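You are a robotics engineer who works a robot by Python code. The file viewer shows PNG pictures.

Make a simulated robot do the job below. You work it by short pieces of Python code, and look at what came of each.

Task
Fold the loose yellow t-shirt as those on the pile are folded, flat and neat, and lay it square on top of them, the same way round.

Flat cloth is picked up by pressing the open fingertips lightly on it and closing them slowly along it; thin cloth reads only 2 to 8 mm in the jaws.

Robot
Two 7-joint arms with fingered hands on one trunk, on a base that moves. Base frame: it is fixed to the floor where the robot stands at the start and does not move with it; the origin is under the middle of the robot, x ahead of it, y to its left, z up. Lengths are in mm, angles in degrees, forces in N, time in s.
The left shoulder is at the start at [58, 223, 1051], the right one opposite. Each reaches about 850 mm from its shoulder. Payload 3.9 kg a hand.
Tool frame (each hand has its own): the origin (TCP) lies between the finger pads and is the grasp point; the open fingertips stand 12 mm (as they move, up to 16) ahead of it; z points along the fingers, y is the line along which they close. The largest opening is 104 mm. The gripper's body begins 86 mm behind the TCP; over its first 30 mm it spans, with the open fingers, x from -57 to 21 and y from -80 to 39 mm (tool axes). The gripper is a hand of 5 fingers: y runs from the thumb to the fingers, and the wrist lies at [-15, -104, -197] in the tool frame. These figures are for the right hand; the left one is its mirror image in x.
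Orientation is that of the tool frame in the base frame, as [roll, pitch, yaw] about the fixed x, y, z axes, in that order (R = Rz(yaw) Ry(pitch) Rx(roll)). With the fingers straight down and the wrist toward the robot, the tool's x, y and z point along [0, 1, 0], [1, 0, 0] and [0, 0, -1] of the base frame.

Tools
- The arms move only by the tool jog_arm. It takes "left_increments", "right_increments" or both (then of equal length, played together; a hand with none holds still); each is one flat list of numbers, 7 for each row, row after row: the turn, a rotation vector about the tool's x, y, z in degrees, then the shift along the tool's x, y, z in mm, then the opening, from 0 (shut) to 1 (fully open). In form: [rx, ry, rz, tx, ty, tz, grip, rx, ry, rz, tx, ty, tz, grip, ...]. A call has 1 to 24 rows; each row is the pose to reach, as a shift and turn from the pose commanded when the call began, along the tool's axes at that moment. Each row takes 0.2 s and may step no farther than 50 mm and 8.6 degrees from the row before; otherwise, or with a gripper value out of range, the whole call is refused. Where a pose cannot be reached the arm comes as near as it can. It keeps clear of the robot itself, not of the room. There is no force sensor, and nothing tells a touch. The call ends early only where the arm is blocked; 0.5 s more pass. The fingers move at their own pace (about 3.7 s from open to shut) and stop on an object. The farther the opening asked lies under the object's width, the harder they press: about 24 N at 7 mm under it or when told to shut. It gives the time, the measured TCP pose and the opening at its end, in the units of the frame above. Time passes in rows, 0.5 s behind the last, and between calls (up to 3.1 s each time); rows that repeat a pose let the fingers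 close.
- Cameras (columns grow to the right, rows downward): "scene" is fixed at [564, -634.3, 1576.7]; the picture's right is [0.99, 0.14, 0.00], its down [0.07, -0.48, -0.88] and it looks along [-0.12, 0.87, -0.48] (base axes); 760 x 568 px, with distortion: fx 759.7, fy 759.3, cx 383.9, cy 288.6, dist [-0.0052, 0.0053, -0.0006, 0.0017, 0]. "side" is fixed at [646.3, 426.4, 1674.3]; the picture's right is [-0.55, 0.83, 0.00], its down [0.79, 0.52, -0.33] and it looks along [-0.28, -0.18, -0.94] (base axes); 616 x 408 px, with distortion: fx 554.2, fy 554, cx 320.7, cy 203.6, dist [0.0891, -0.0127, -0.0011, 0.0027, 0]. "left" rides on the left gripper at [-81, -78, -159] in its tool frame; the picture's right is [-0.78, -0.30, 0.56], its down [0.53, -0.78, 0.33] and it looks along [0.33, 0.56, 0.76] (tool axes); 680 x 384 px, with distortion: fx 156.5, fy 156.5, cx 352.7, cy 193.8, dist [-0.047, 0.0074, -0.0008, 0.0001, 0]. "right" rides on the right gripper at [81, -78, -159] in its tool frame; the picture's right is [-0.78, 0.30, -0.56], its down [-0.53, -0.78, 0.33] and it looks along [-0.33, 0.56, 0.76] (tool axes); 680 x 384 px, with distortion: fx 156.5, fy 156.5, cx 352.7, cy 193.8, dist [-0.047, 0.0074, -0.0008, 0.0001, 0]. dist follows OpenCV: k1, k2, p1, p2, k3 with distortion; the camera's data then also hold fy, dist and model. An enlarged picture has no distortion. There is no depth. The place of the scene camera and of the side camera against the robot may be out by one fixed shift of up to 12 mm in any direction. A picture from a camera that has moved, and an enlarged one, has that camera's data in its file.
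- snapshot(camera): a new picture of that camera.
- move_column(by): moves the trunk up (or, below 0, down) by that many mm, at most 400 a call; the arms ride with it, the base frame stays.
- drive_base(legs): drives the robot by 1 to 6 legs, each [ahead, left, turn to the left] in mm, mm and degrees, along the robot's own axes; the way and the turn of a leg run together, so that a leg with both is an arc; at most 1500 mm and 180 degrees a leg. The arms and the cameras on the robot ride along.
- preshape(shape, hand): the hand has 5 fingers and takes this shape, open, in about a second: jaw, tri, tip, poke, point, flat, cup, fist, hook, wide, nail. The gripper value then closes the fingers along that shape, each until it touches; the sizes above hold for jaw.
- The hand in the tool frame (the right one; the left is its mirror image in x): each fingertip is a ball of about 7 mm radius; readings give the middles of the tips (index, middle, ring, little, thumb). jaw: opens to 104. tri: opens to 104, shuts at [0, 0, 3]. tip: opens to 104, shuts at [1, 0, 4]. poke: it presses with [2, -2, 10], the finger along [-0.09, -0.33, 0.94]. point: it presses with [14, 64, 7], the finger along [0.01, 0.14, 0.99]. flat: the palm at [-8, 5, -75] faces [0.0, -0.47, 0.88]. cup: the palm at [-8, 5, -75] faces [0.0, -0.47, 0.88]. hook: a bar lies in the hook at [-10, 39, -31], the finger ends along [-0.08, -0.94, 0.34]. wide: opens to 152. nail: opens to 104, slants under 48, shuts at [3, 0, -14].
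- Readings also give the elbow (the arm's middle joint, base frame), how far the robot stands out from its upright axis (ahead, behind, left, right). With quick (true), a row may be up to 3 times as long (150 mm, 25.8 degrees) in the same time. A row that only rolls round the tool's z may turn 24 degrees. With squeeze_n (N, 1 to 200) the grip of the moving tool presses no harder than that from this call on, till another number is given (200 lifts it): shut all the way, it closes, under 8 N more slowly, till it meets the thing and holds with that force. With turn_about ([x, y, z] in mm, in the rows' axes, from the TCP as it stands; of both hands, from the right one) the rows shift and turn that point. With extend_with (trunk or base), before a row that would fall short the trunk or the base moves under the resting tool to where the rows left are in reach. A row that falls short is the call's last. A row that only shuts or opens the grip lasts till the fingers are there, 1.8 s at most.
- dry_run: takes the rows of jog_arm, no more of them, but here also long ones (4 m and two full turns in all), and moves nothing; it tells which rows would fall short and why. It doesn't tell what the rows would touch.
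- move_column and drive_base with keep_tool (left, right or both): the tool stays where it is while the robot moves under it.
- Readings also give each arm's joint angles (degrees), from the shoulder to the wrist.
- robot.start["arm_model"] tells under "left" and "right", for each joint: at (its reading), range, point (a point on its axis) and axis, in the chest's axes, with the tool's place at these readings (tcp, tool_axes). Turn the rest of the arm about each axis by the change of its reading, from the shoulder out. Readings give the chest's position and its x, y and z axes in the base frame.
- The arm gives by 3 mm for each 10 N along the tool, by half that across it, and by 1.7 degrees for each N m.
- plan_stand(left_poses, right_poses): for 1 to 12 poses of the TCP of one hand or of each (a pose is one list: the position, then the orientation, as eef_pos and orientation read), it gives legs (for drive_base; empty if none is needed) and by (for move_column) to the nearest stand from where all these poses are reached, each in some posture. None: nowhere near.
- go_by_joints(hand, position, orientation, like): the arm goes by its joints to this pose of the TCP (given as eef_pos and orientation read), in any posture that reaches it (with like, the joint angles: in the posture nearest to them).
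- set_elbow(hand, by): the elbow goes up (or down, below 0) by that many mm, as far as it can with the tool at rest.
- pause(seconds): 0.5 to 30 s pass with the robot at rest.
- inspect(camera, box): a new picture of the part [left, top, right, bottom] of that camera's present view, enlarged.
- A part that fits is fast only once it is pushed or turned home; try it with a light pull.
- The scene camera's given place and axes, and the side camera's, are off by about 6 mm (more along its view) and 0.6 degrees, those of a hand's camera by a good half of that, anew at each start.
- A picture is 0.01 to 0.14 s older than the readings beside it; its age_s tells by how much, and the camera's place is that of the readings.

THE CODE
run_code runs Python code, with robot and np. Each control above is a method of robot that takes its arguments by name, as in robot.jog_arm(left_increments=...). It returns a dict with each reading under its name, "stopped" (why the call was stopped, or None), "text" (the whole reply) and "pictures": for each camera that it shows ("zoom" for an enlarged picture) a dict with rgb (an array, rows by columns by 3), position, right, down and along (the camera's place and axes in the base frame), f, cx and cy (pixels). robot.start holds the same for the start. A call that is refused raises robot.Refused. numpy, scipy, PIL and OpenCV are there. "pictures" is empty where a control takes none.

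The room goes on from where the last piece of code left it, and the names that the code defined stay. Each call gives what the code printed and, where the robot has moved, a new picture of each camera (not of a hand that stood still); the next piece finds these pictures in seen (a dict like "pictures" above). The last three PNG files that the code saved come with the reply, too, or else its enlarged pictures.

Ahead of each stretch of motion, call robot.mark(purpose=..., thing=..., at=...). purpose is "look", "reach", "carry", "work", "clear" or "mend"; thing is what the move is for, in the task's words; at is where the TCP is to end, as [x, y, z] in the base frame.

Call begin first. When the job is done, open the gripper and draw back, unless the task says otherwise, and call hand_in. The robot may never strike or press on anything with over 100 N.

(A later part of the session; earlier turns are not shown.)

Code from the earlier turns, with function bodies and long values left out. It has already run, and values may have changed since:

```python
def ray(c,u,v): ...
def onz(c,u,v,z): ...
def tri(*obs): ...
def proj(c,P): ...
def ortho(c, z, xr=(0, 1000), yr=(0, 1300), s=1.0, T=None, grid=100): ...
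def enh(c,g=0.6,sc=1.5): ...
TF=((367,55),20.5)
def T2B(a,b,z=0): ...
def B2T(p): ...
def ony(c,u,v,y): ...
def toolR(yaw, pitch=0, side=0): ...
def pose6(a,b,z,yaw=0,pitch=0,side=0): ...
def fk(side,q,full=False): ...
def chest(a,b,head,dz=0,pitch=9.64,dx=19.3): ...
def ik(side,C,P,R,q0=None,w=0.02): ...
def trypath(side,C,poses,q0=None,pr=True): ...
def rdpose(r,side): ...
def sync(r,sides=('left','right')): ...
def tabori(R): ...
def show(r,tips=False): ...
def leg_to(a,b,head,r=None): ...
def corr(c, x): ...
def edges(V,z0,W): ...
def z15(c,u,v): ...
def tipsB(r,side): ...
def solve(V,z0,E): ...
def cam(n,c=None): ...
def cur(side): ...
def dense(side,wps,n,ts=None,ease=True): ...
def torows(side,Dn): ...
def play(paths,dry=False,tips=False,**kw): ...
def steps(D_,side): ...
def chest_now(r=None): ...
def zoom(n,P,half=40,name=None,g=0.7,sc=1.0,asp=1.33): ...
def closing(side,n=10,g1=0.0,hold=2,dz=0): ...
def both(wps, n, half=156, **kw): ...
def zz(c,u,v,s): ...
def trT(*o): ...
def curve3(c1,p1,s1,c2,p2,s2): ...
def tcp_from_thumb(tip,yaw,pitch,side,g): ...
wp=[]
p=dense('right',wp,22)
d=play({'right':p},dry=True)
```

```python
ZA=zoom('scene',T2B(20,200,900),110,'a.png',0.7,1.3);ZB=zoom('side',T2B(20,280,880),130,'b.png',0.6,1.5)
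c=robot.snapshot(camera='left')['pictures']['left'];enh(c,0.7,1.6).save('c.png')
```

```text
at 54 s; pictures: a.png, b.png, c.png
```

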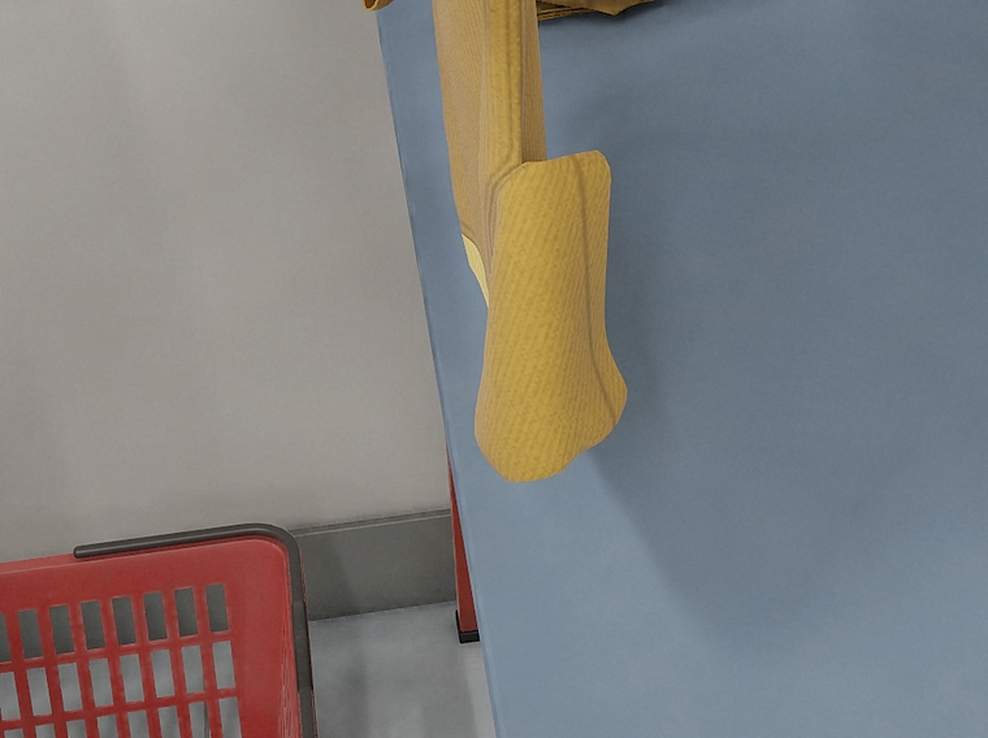

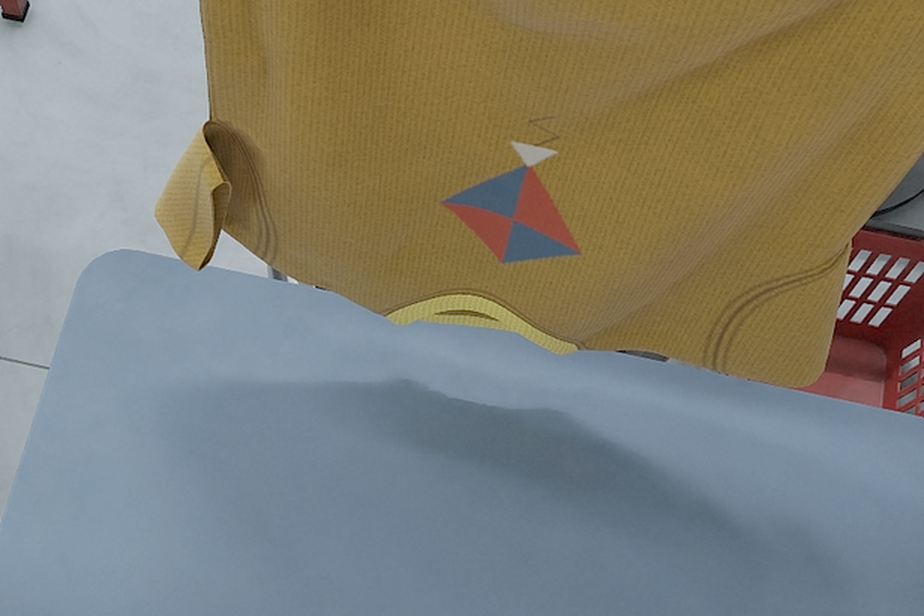

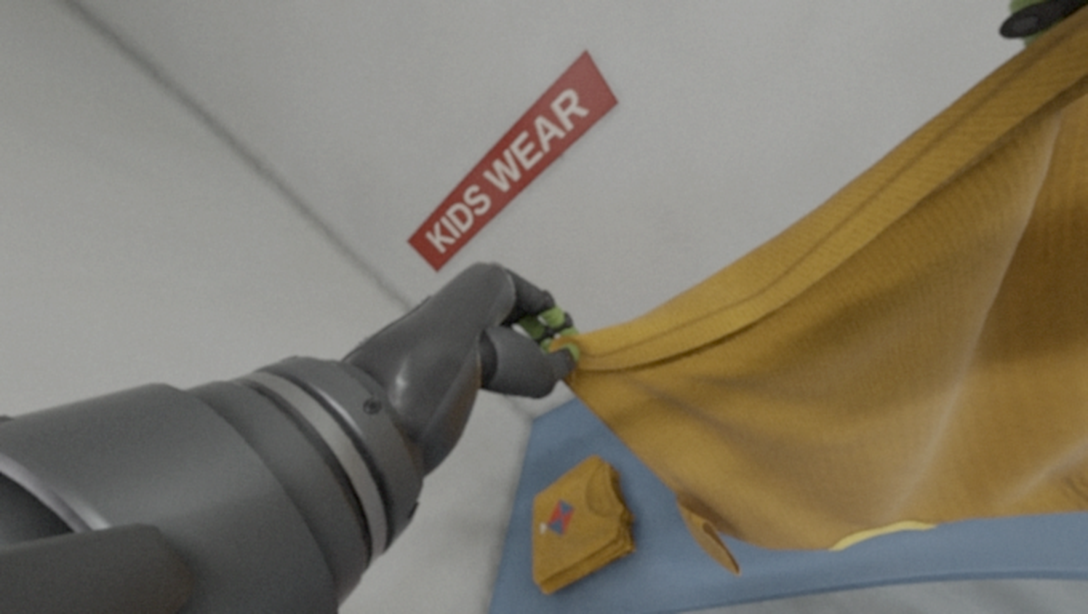

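```python
def two(wps,n,**kw):
    # (a, b_centre, z, pitch, half, side_right, grip)
    return {'left':dense('left',[(w[0],w[1]+w[4],w[2],0,w[3],0,w[6]) for w in wps],n,**kw),'right':dense('right',[(w[0],w[1]-w[4],w[2],0,w[3],w[5],w[6]) for w in wps],n,**kw)}
p=two([(55,272,1285,33,148,-11,0),(130,255,1215,25,151,-8,0)],11)
d=play(p,dry=True)
if 'every row is in reach' in d['text']:
    robot.mark(purpose='work',thing='loose yellow t-shirt: lay it face down',at=[float(v) for v in T2B(500,430,845)])
    r=play(p)
    ZA=zoom('scene',T2B(80,150,880),90,'a.png',0.7,1.3);ZB=zoom('side',T2B(60,200,860),110,'b.png',0.6,1.5)
```

```text
every row is in reach
left fingertips at the last pose, as now bent (base frame): [[361.0, 478.0, 1216.0], [350.0, 495.0, 1216.0], [341.0, 507.0, 1217.0], [332.0, 520.0, 1228.0], [346.0, 479.0, 1215.0]]
right fingertips at the last pose, as now bent (base frame): [[460.0, 206.0, 1216.0], [465.0, 190.0, 1218.0], [465.0, 173.0, 1220.0], [465.0, 158.0, 1235.0], [448.0, 195.0, 1213.0]]
t 57.6 stopped None base [-371.  305.] 0.1 chest [-385.  306. 1161.] pitch 2.9
  left [ 130.3  405.8 1215.5] [-0.1 25.1  0.2] w 4.2 dev [ 0.3 -0.1  0.5] q [117.  37. -80. 116.  57. -91.  76.] elb [ -97.  710. 1275.]
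  right [ 129.5  103.  1215.5] [-0.1 25.  -8.1] w 7.0 dev [-0.1 -1.1  0.5] q [ 138.   50. -104.  119. -116.   78. -110.] elb [-182. -154. 1316.]
at 58 s; pictures: scene, right, left, side, a.png, b.png
```

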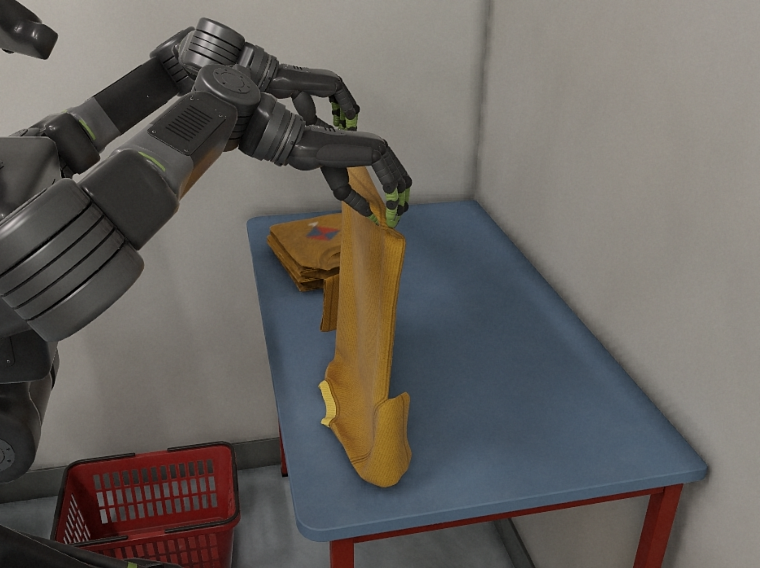

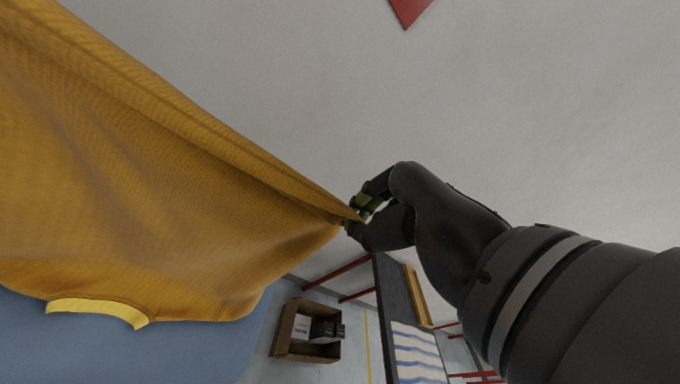

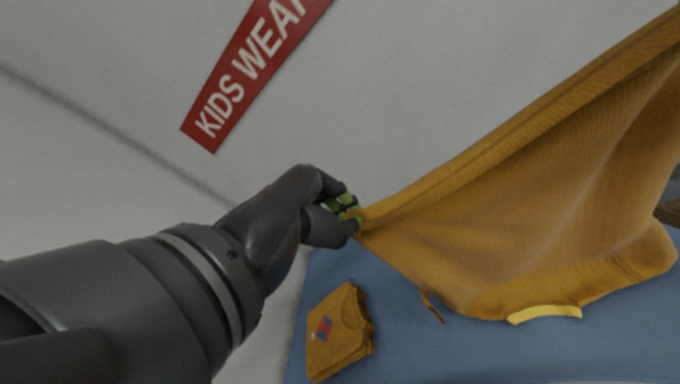

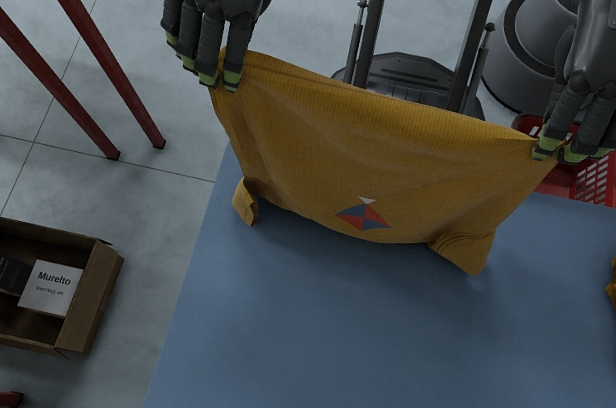

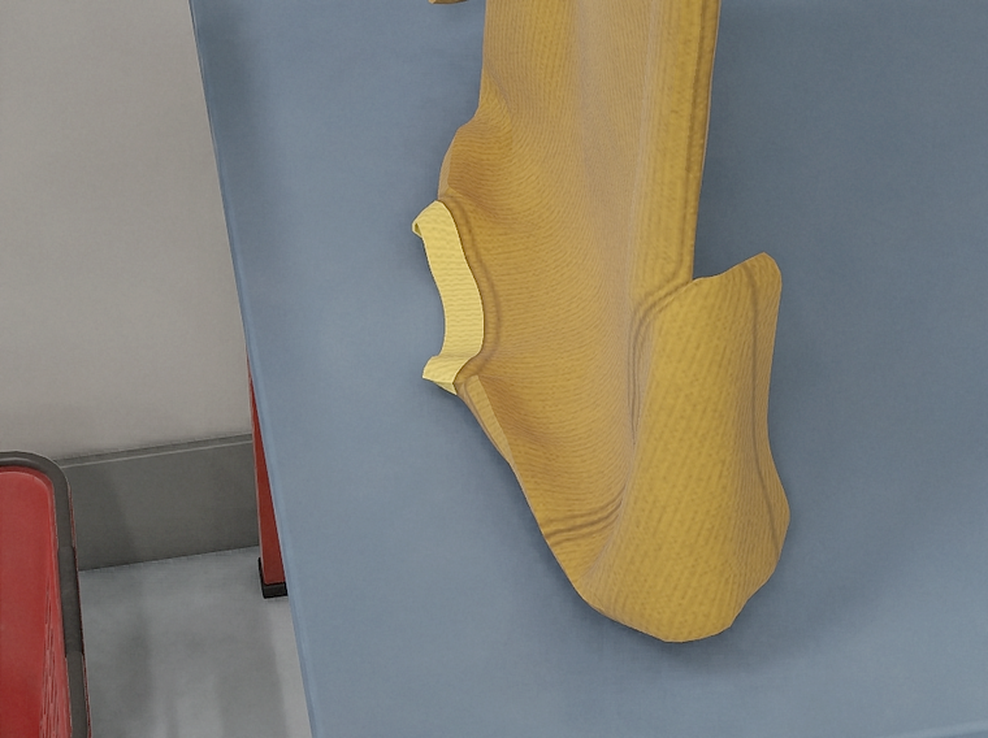

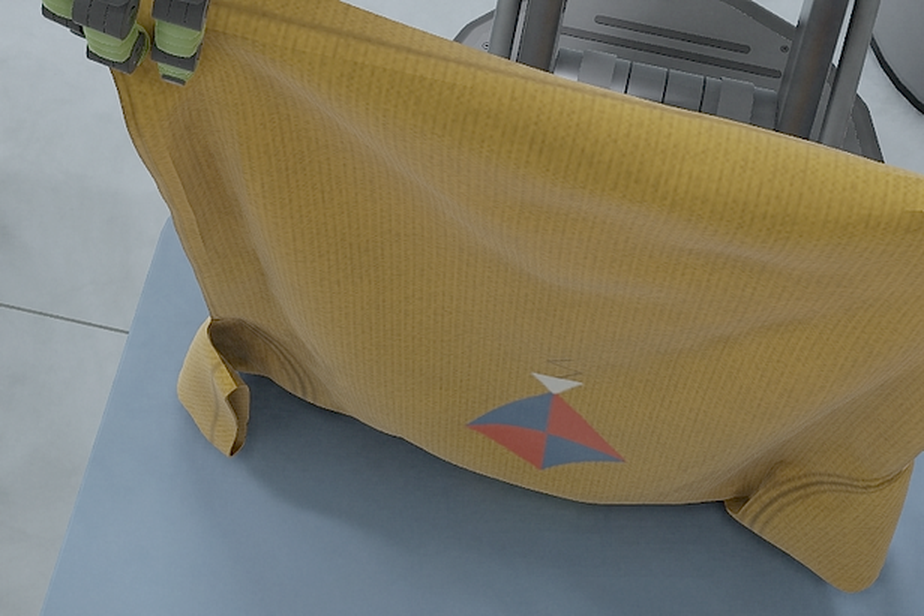

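```python
def onT(c,u,v,s=1,z=825): return B2T(onz(*zz(c,u,v,s),z)).round(1)
print('collar',onT(ZA,424,378,1.3,830),onT(ZA,413,228,1.3,830))
print('sleeve tip',trT(zz(ZA,788,520,1.3),zz(ZB,231,456,1.5)))
print('sleeve low corner',trT(zz(ZA,768,253,1.3),zz(ZB,240,390,1.5)))
print('armpit',trT(zz(ZA,695,280,1.3),zz(ZB,213,318,1.5)))
print('bulge',onT(ZA,670,640,1.3))
Lc=cam('left');print('collar L',onT(Lc,507,321,1,828),onT(Lc,582,317,1,828))
```

```text
collar [ 61.8 213.6 830. ] [ 71.5 308.2 830. ]
sleeve tip (array([171. ,  91. , 846.7]), [0.5, 0.5])
sleeve low corner (array([165.1, 106.4, 950.9]), [0.5, 0.5])
armpit (array([134.8,  85.2, 960.3]), [0.7, 0.7])
bulge [123.8  64.3 825. ]
collar L [ 81.  317.4 828. ] [ 63.4 212.6 828. ]
at 58 s; pictures: none, as the robot has not moved
```

```python
p=two([(50,235,1290,32,151,-8,0),(-15,190,1322,36,151,-8,0),(-35,160,1310,36,151,-8,0)],14)
p2=two([(50,235,1290,32,151,-8,0),(-15,190,1322,36,151,-8,0),(-35,160,1310,36,151,-8,0),(0,158,1275,32,151,-8,0),(75,158,1205,25,151,-6,0),(150,158,1135,18,151,-4,0)],24)
d=play(p2,dry=True)
```

```text
left hand would fall short: row 11, 12, 13 (row 11: the arm would meet the robot's body; short by 23.0 mm and 0.0 degrees; another posture of the arm reaches the last pose; with extend_with the robot looks for a place from which the rows are in reach)
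left fingertips at the last pose, as now bent (base frame): [[414.0, 394.0, 1135.0], [403.0, 411.0, 1135.0], [393.0, 424.0, 1136.0], [386.0, 437.0, 1148.0], [399.0, 395.0, 1135.0]]
right fingertips at the last pose, as now bent (base frame): [[513.0, 122.0, 1135.0], [517.0, 106.0, 1136.0], [518.0, 89.0, 1138.0], [521.0, 75.0, 1152.0], [501.0, 112.0, 1133.0]]
at 59 s; pictures: scene, side
```

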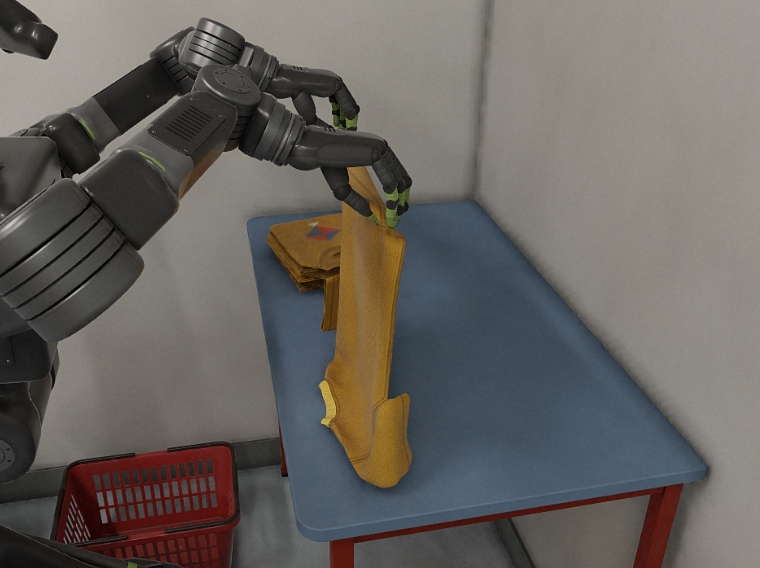

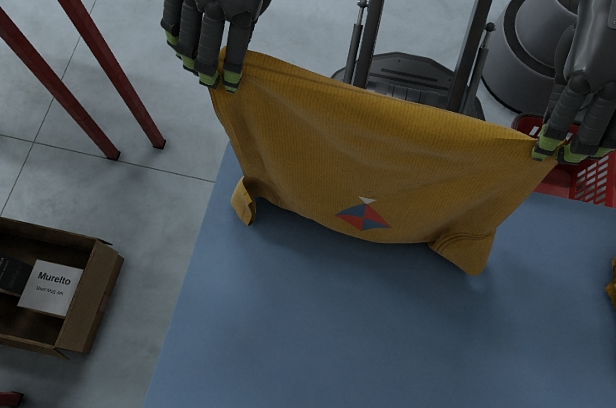

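```python
robot.mark(purpose='mend',thing='t-shirt: land it again so the curled sleeve opens',at=[float(v) for v in T2B(150,309,1135)])
r=play(two([(85,255,1270,30,151,-8,0),(40,255,1320,36,151,-8,0)],8))
r=robot.drive_base(legs=[leg_to(-446,210,0)]);sync(r);show(r)
p=two([(0,160,1280,32,151,-8,0),(70,160,1205,25,151,-6,0),(130,160,1150,19,151,-4,0)],14)
d=play(p,dry=True)
if 'every row is in reach' in d['text']:
    r=play(p)
    ZA=zoom('scene',T2B(80,60,860),100,'a.png',0.7,1.3);ZB=zoom('side',T2B(80,120,860),110,'b.png',0.6,1.5)
```

```text
t 61.8 stopped None base [-371.  305.] 0.1 chest [-386.  306. 1160.] pitch 2.9
  left [  39.6  406.4 1320. ] [ 0.  35.8 -0.2] w 4.2 dev [-0.5  0.2  0. ] q [ 131.   37.  -72.  123.   65. -101.   79.] elb [-136.  712. 1334.]
  right [  39.1  103.1 1320.8] [-0.2 35.9 -7.7] w 7.0 dev [-0.5 -1.1  0.8] q [ 152.   53.  -96.  126. -108.   88. -110.] elb [-237. -166. 1341.]
t 63.7 stopped None base [-447.  208.] -0.1 chest [-461.  211. 1160.] pitch 2.9
  left [ -35.5  309.4 1320.3] [-0.1 35.8 -0.1] w 4.2 dev [0. 0. 0.] q [ 131.   37.  -72.  123.   65. -101.   79.] elb [-211.  616. 1334.]
  right [ -36.6    6.7 1320.8] [-0.3 36.  -7.7] w 7.0 dev [0. 0. 0.] q [ 152.   53.  -96.  126. -108.   88. -110.] elb [-313. -263. 1341.]
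every row is in reach
left fingertips at the last pose, as now bent (base frame): [[395.0, 388.0, 1150.0], [384.0, 406.0, 1150.0], [374.0, 418.0, 1151.0], [367.0, 431.0, 1163.0], [380.0, 389.0, 1150.0]]
right fingertips at the last pose, as now bent (base frame): [[494.0, 117.0, 1150.0], [498.0, 101.0, 1151.0], [499.0, 85.0, 1152.0], [502.0, 70.0, 1166.0], [482.0, 107.0, 1147.0]]
t 67.7 stopped None base [-447.  209.] -0.1 chest [-460.  211. 1161.] pitch 2.9
  left [ 131.3  311.3 1149.4] [ 0.  19.1  0.2] w 4.2 dev [ 1.1  0.8 -0.6] q [110.  34. -86. 102.  54. -80.  70.] elb [-151.  600. 1244.]
  right [ 130.1    8.2 1149.6] [-0.2 19.  -4.2] w 7.0 dev [ 0.4 -0.8 -0.4] q [ 126.   46. -107.  106. -118.   67. -113.] elb [-216. -233. 1288.]
at 68 s; pictures: scene, right, left, side, a.png, b.png
```

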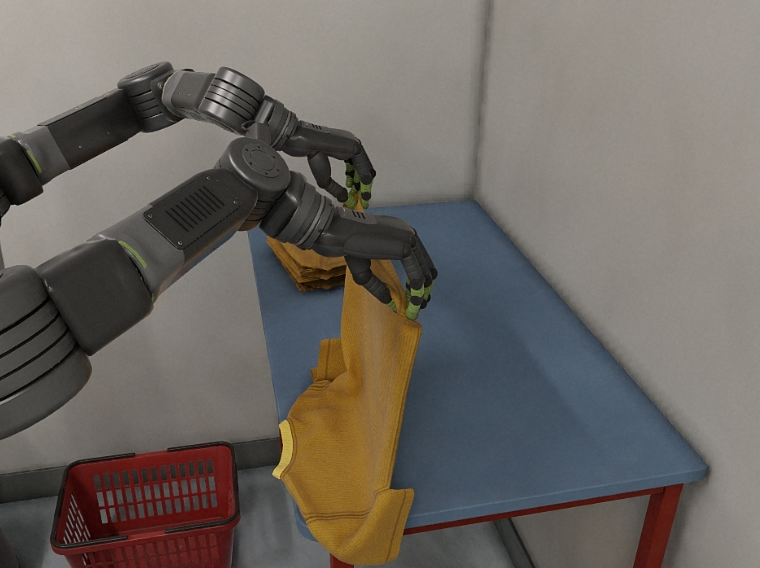

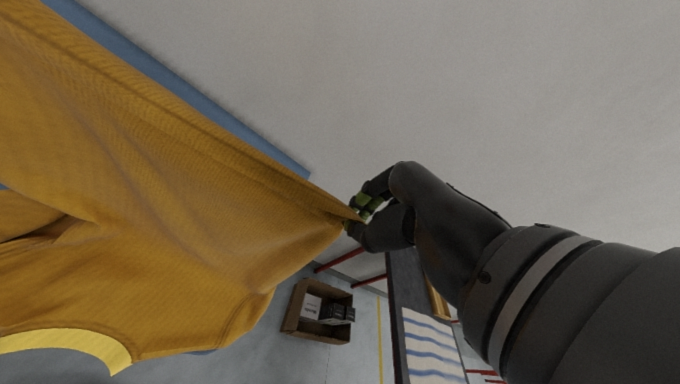

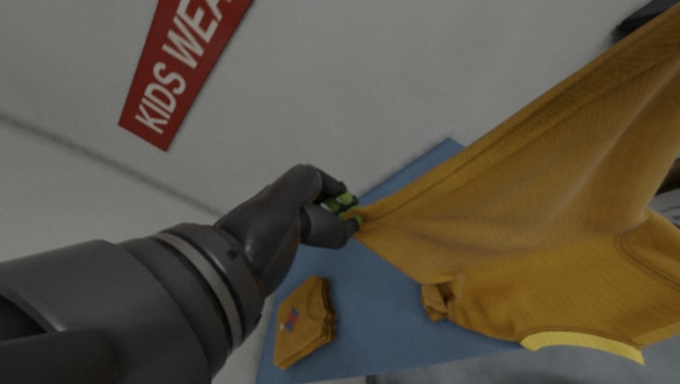

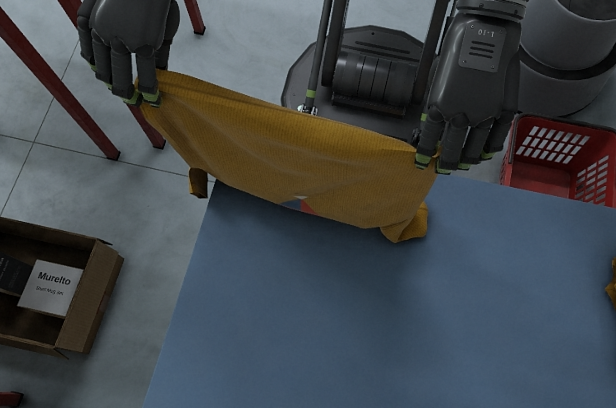

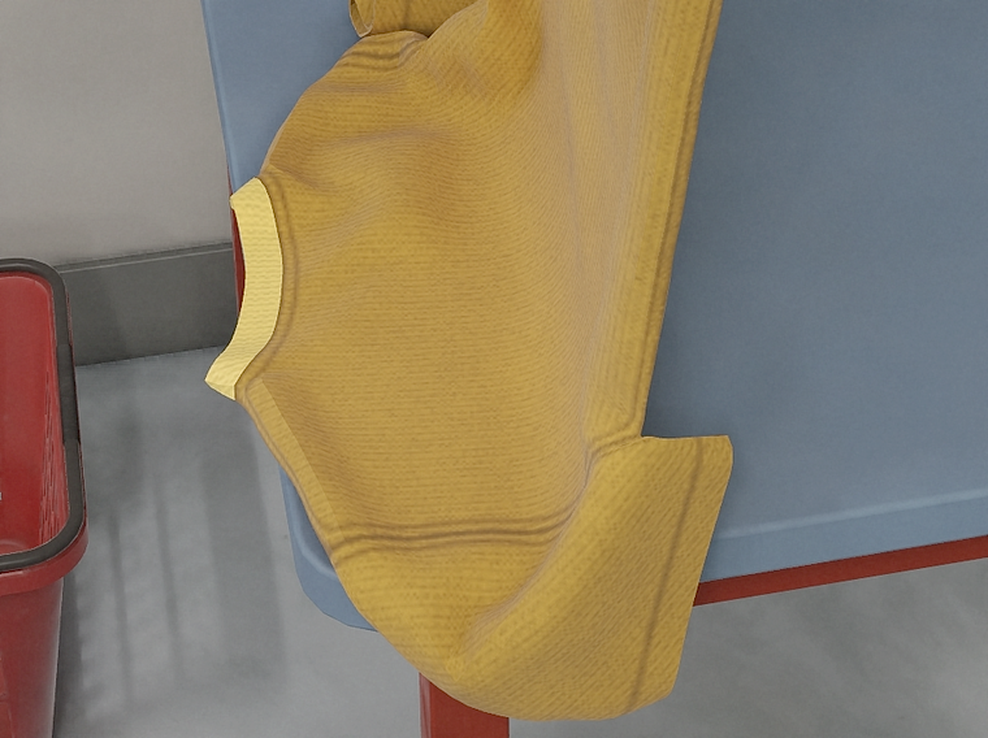

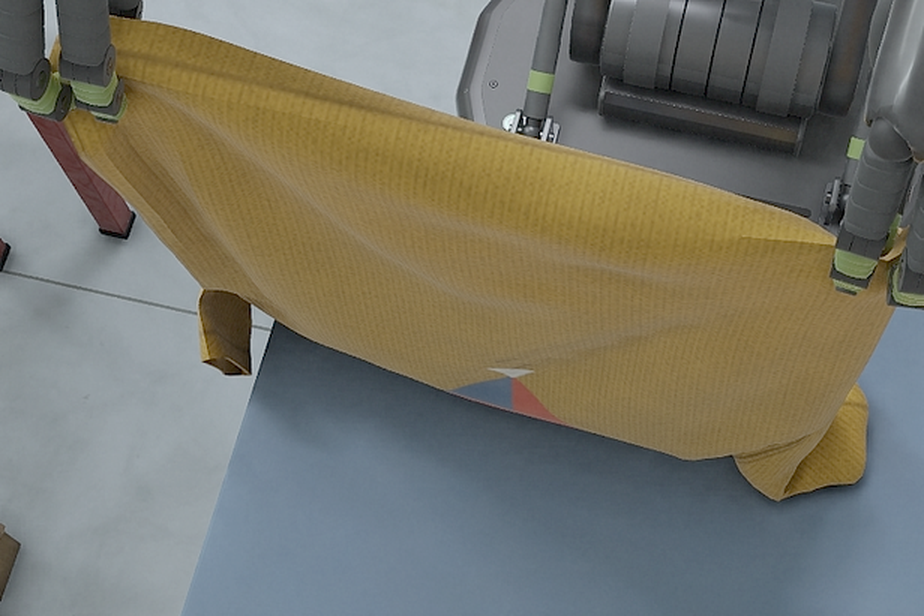

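```python
ZA=zoom('scene',T2B(100,340,860),50,'a.png',0.7,1.3);ZB=zoom('side',T2B(110,340,850),45,'b.png',0.6,1.5);ZC=zoom('left',T2B(110,340,850),40,'c.png',0.6,1.5)
```

```text
at 69 s; pictures: a.png, b.png, c.png
```

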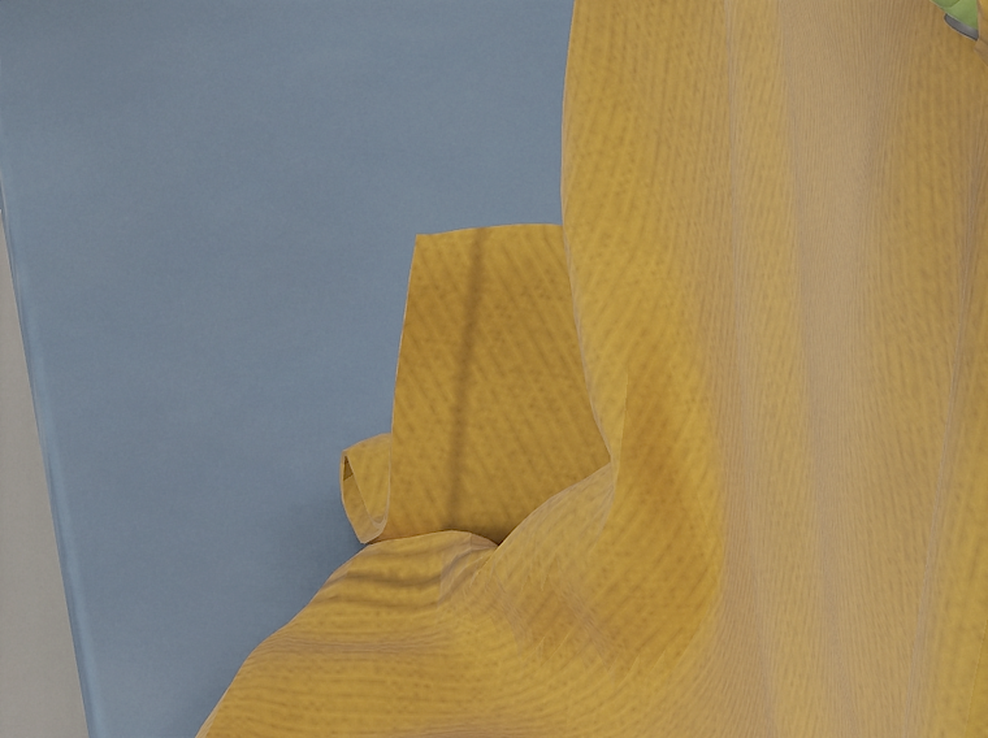

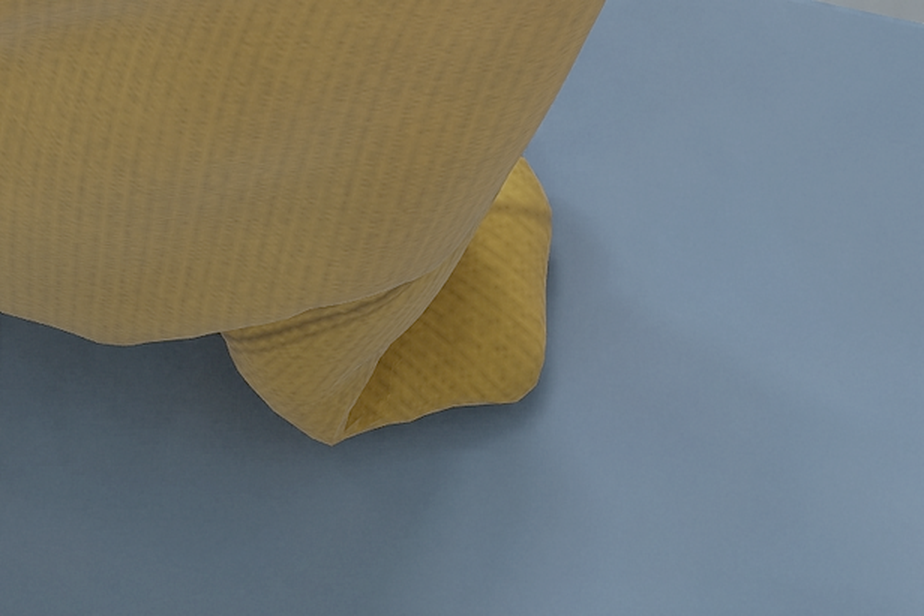

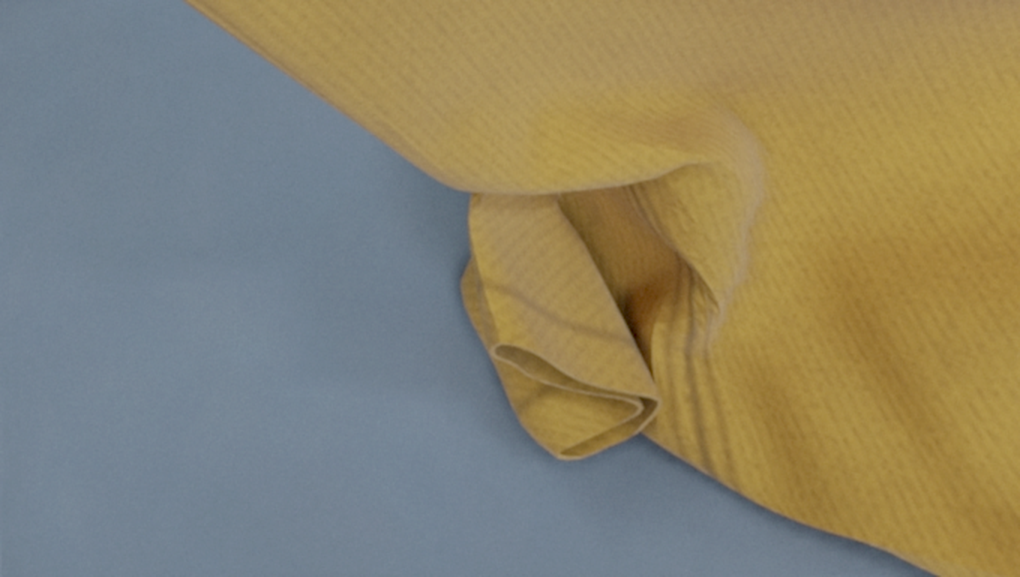

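```python
robot.mark(purpose='work',thing='loose yellow t-shirt: lay it face down',at=[float(v) for v in T2B(500,430,845)])
p=two([(250,160,1050,12,152,-2,0)],9)
d=play(p,dry=True)
if 'every row is in reach' in d['text']:
    r=play(p)
    ZA=zoom('scene',T2B(130,150,830),110,'a.png',0.7,1.3);ZB=zoom('side',T2B(130,340,850),70,'b.png',0.6,1.5);ZC=zoom('left',T2B(130,340,850),60,'c.png',0.6,1.5)
```

```text
every row is in reach
left fingertips at the last pose, as now bent (base frame): [[507.0, 431.0, 1049.0], [496.0, 449.0, 1049.0], [486.0, 461.0, 1051.0], [481.0, 475.0, 1063.0], [492.0, 432.0, 1050.0]]
right fingertips at the last pose, as now bent (base frame): [[606.0, 158.0, 1049.0], [611.0, 142.0, 1049.0], [613.0, 126.0, 1051.0], [617.0, 111.0, 1064.0], [594.0, 148.0, 1048.0]]
t 71.3 stopped None base [-447.  209.] -0.1 chest [-458.  211. 1160.] pitch 3.0
  left [ 251.1  312.2 1049.6] [-0.1 12.2  0.1] w 4.2 dev [ 1.   0.6 -0.4] q [ 99.  22. -89.  70.  55. -64.  56.] elb [-112.  538. 1194.]
  right [ 250.     7.1 1050. ] [-0.3 12.1 -1.8] w 7.0 dev [ 0.3 -0.8  0. ] q [ 111.   32. -109.   73. -112.   51. -127.] elb [-147. -170. 1241.]
at 72 s; pictures: scene, right, left, side, a.png, b.png, c.png
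```

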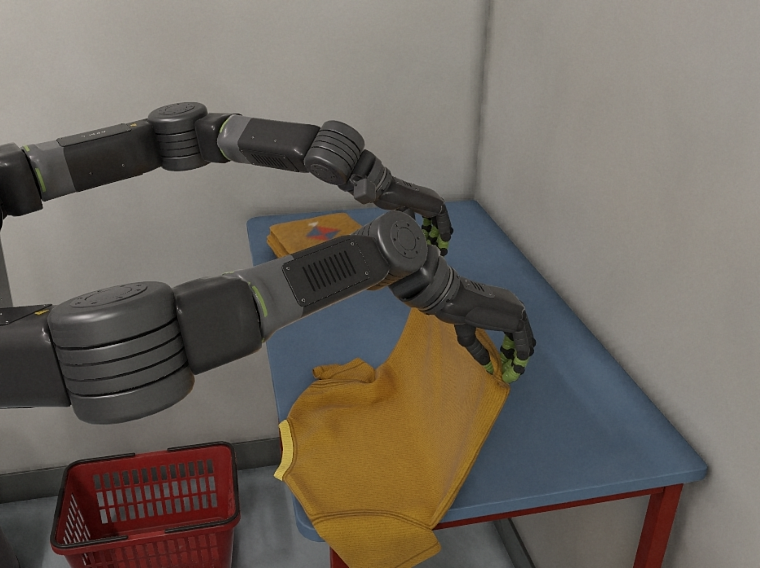

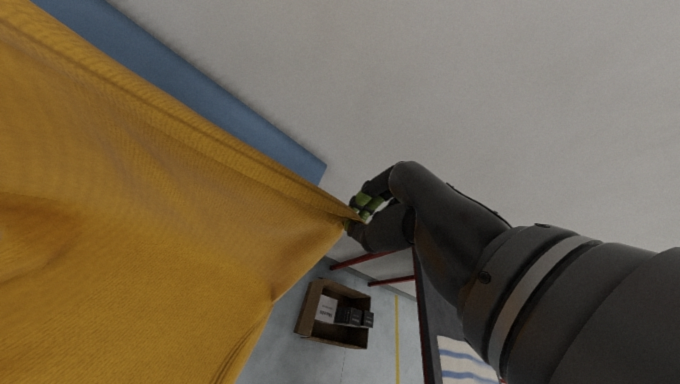

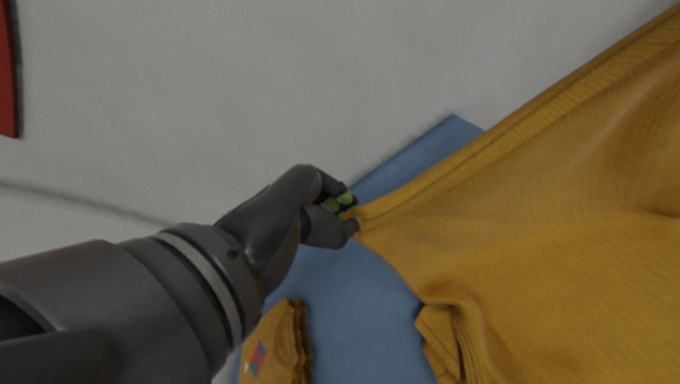

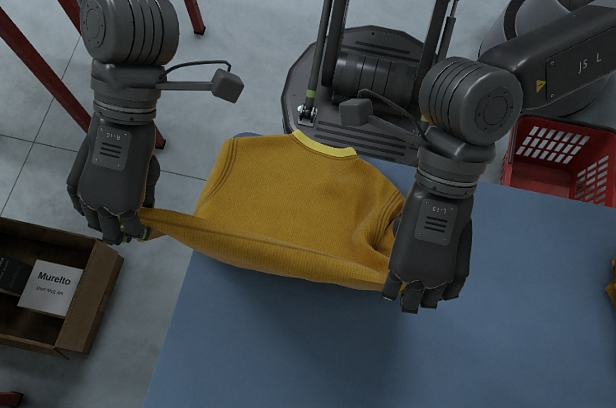

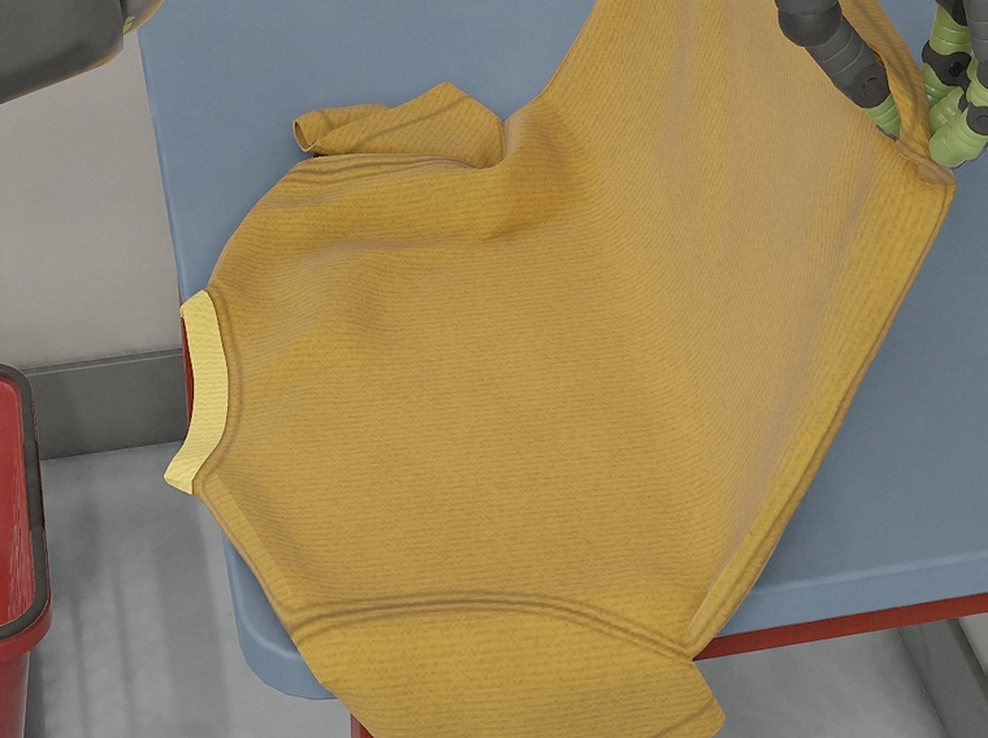

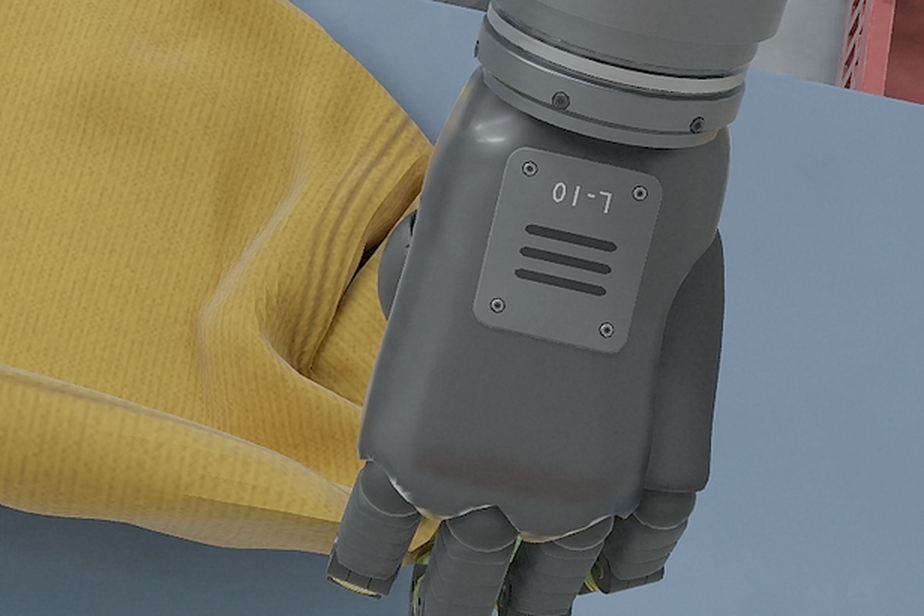

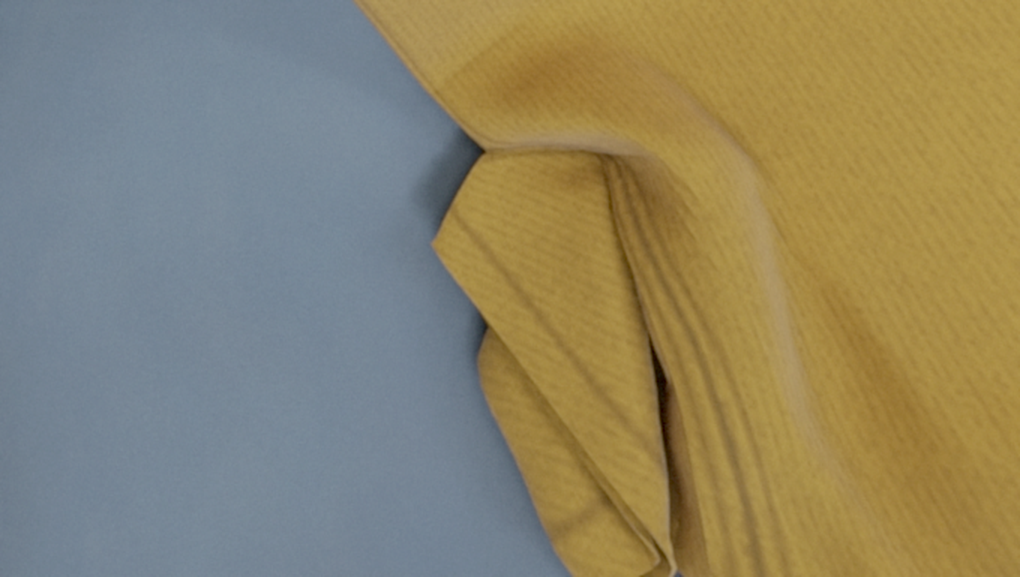

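```python
r=robot.drive_base(legs=[leg_to(-215,205,0)],keep_tool='both');sync(r);show(r)
p=two([(340,163,985,6,153,0,0),(430,168,905,0,154,0,0),(482,170,858,-8,155,0,0)],16)
d=play(p,dry=True)
if 'every row is in reach' in d['text']:
    r=play(p)
    ZA=zoom('scene',T2B(480,15,840),45,'a.png',0.7,1.2);ZB=zoom('scene',T2B(480,325,840),45,'b.png',0.7,1.2)
    ortho(cam('scene',robot.snapshot(camera='scene')['pictures']['scene']),825,xr=(-50,620),yr=(-150,750),s=1.3,T=TF,grid=50).save('c.png')
```

```text
t 77.2 stopped None base [-220.  206.] -0.4 chest [-232.  207. 1160.] pitch 3.0
  left [ 246.5  311.5 1049.7] [-0.  11.9  0.1] w 4.2 dev [0. 0. 0.] q [103.  40. -88. 127.  53. -89.  86.] elb [  66.  627. 1205.]
  right [ 246.4    6.8 1050.2] [-0.2 12.  -2.2] w 7.0 dev [0. 0. 0.] q [ 123.   56. -110.  130. -123.   73.  -99.] elb [ -18. -276. 1252.]
every row is in reach
left fingertips at the last pose, as now bent (base frame): [[718.0, 525.0, 853.0], [707.0, 542.0, 854.0], [699.0, 555.0, 858.0], [697.0, 570.0, 869.0], [704.0, 526.0, 858.0]]
right fingertips at the last pose, as now bent (base frame): [[820.0, 247.0, 854.0], [825.0, 231.0, 854.0], [827.0, 215.0, 856.0], [836.0, 201.0, 869.0], [808.0, 236.0, 858.0]]
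t 81.0 stopped None base [-220.  206.] -0.4 chest [-230.  207. 1160.] pitch 3.1
  left [482.1 324.7 858.4] [-0.2 -7.8 -0.2] w 4.2 dev [ 0.2 -0.2  0.4] q [ 84.  10. -88.  38.  68. -58.  34.] elb [ 128.  466. 1108.]
  right [482.   15.7 857.9] [ 0.2 -7.8  0.1] w 7.0 dev [-0.2  0.6 -0.1] q [  90.   18. -107.   42.  -92.   50. -151.] elb [ 123.  -96. 1138.]
at 81 s; pictures: scene, right, left, side, a.png, b.png, c.png
```

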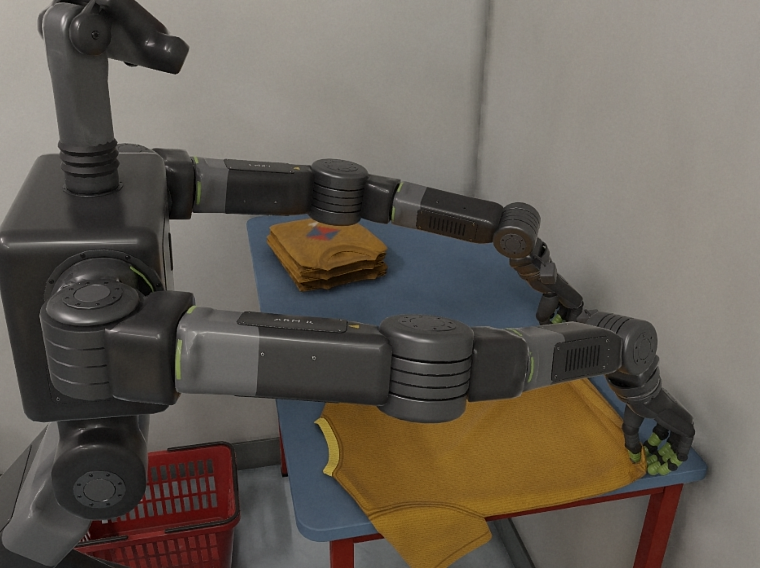

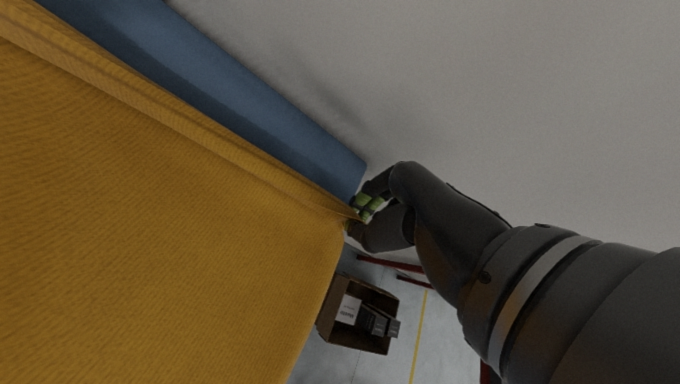

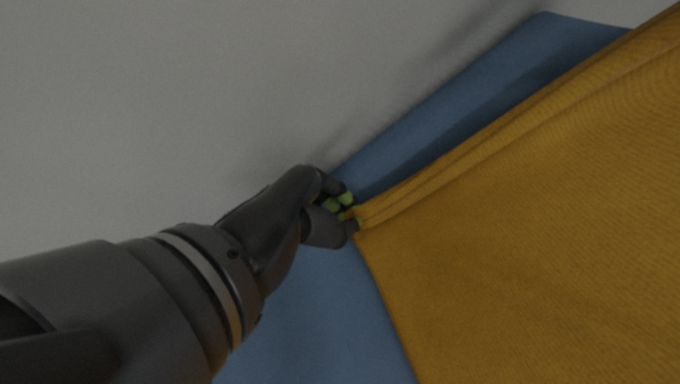

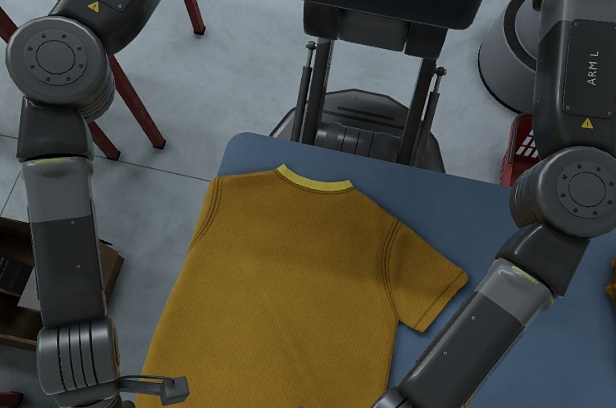

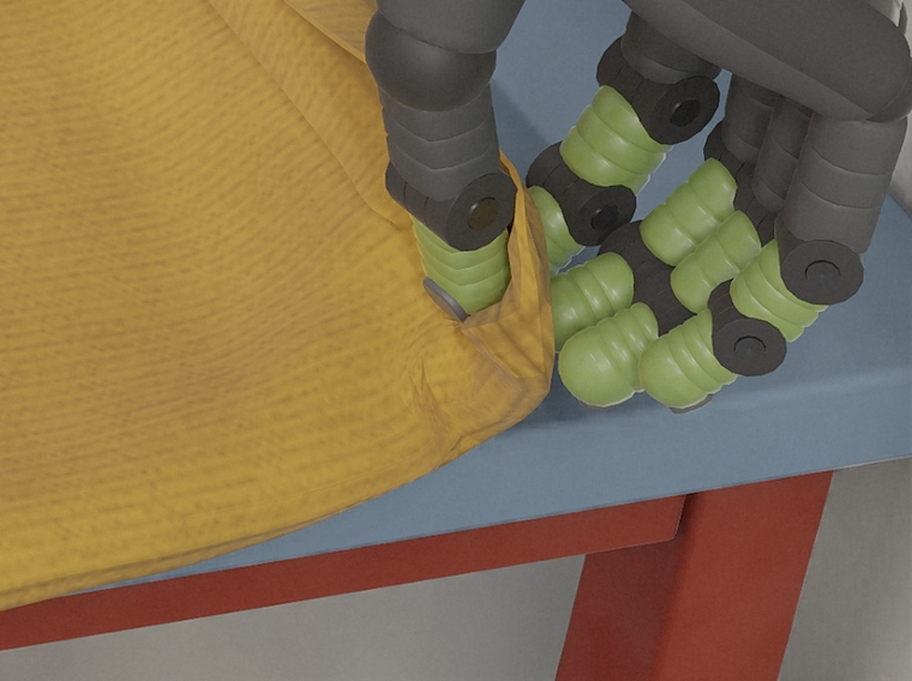

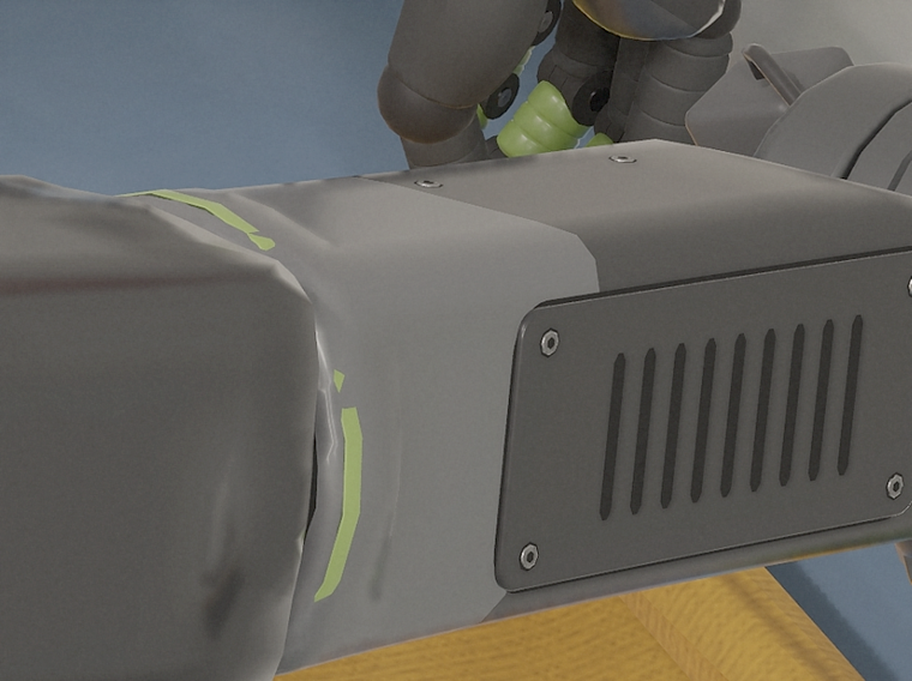

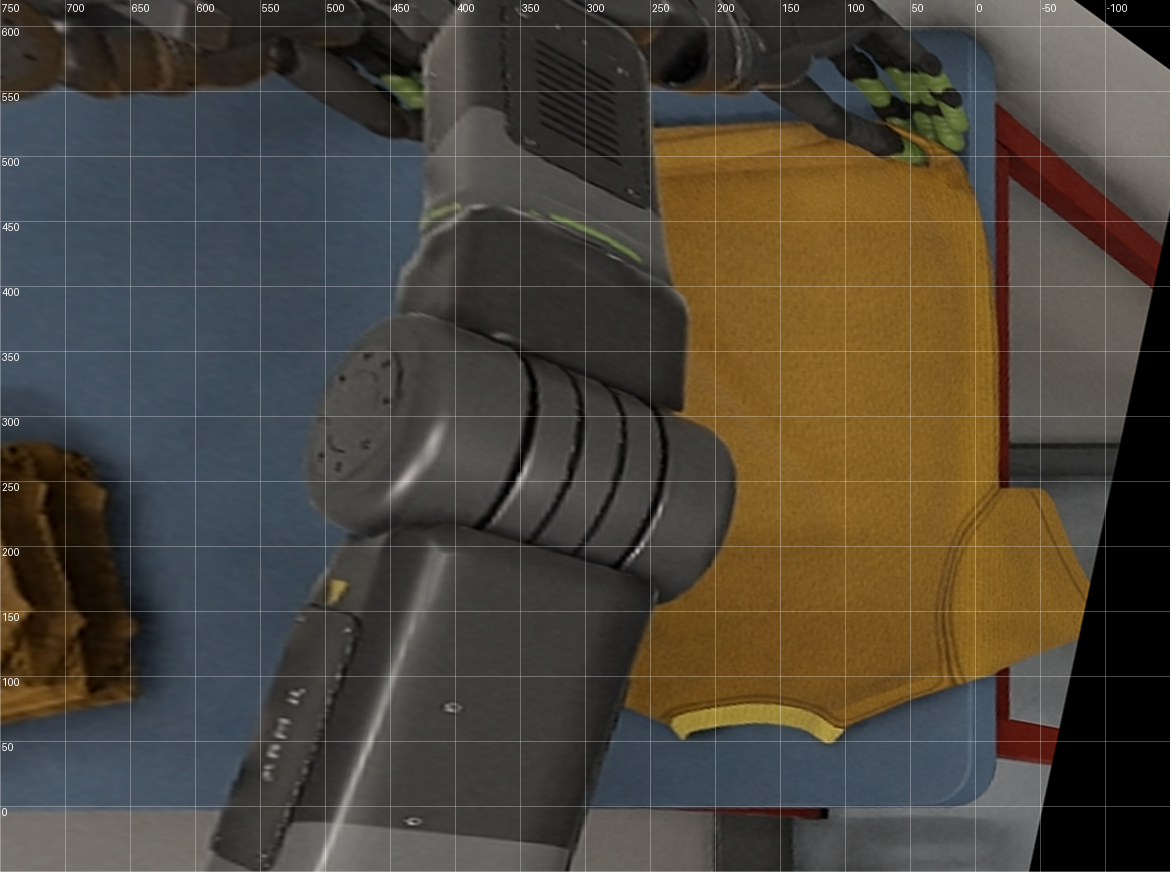

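```python
robot.mark(purpose='clear',thing='hem of the t-shirt',at=[float(v) for v in T2B(460,325,930)])
p=two([(482,170,849,-8,155,0,0.2),(482,170,851,-6,155,0,0.45),(478,170,885,-2,155,0,0.5),(455,170,930,0,155,0,0.5)],14,ts=[3,8,11,14],ease=False)
r=play(p)
def look(xr=(-50,620),yr=(-100,700),s=1.3,z=825,cams=('scene','side'),files=('b.png','c.png')):
    out={}
    for n,f in zip(cams,files):
        c=cam(n,robot.snapshot(camera=n)['pictures'][n]);out[n]=c
        ortho(c,z,xr=xr,yr=yr,s=s,T=TF,grid=50).save(f)
    return out
look(cams=('left','scene','side'),files=('a.png','b.png','c.png'));
```

```text
t 84.5 stopped None base [-220.  206.] -0.4 chest [-231.  207. 1159.] pitch 3.1
  left [454.5 325.8 930.2] [-0.1  0.1 -0. ] w 50.7 dev [-0.8  0.5  0.2] q [ 91.  22. -92.  67.  60. -62.  52.] elb [ 117.  537. 1145.]
  right [454.5  15.1 930. ] [ 0.2 -0.1  0.2] w 50.4 dev [-0.5 -0.1  0. ] q [ 101.   30. -111.   69. -105.   49. -130.] elb [  98. -160. 1192.]
at 85 s; pictures: scene, right, left, side, a.png, b.png, c.png
```

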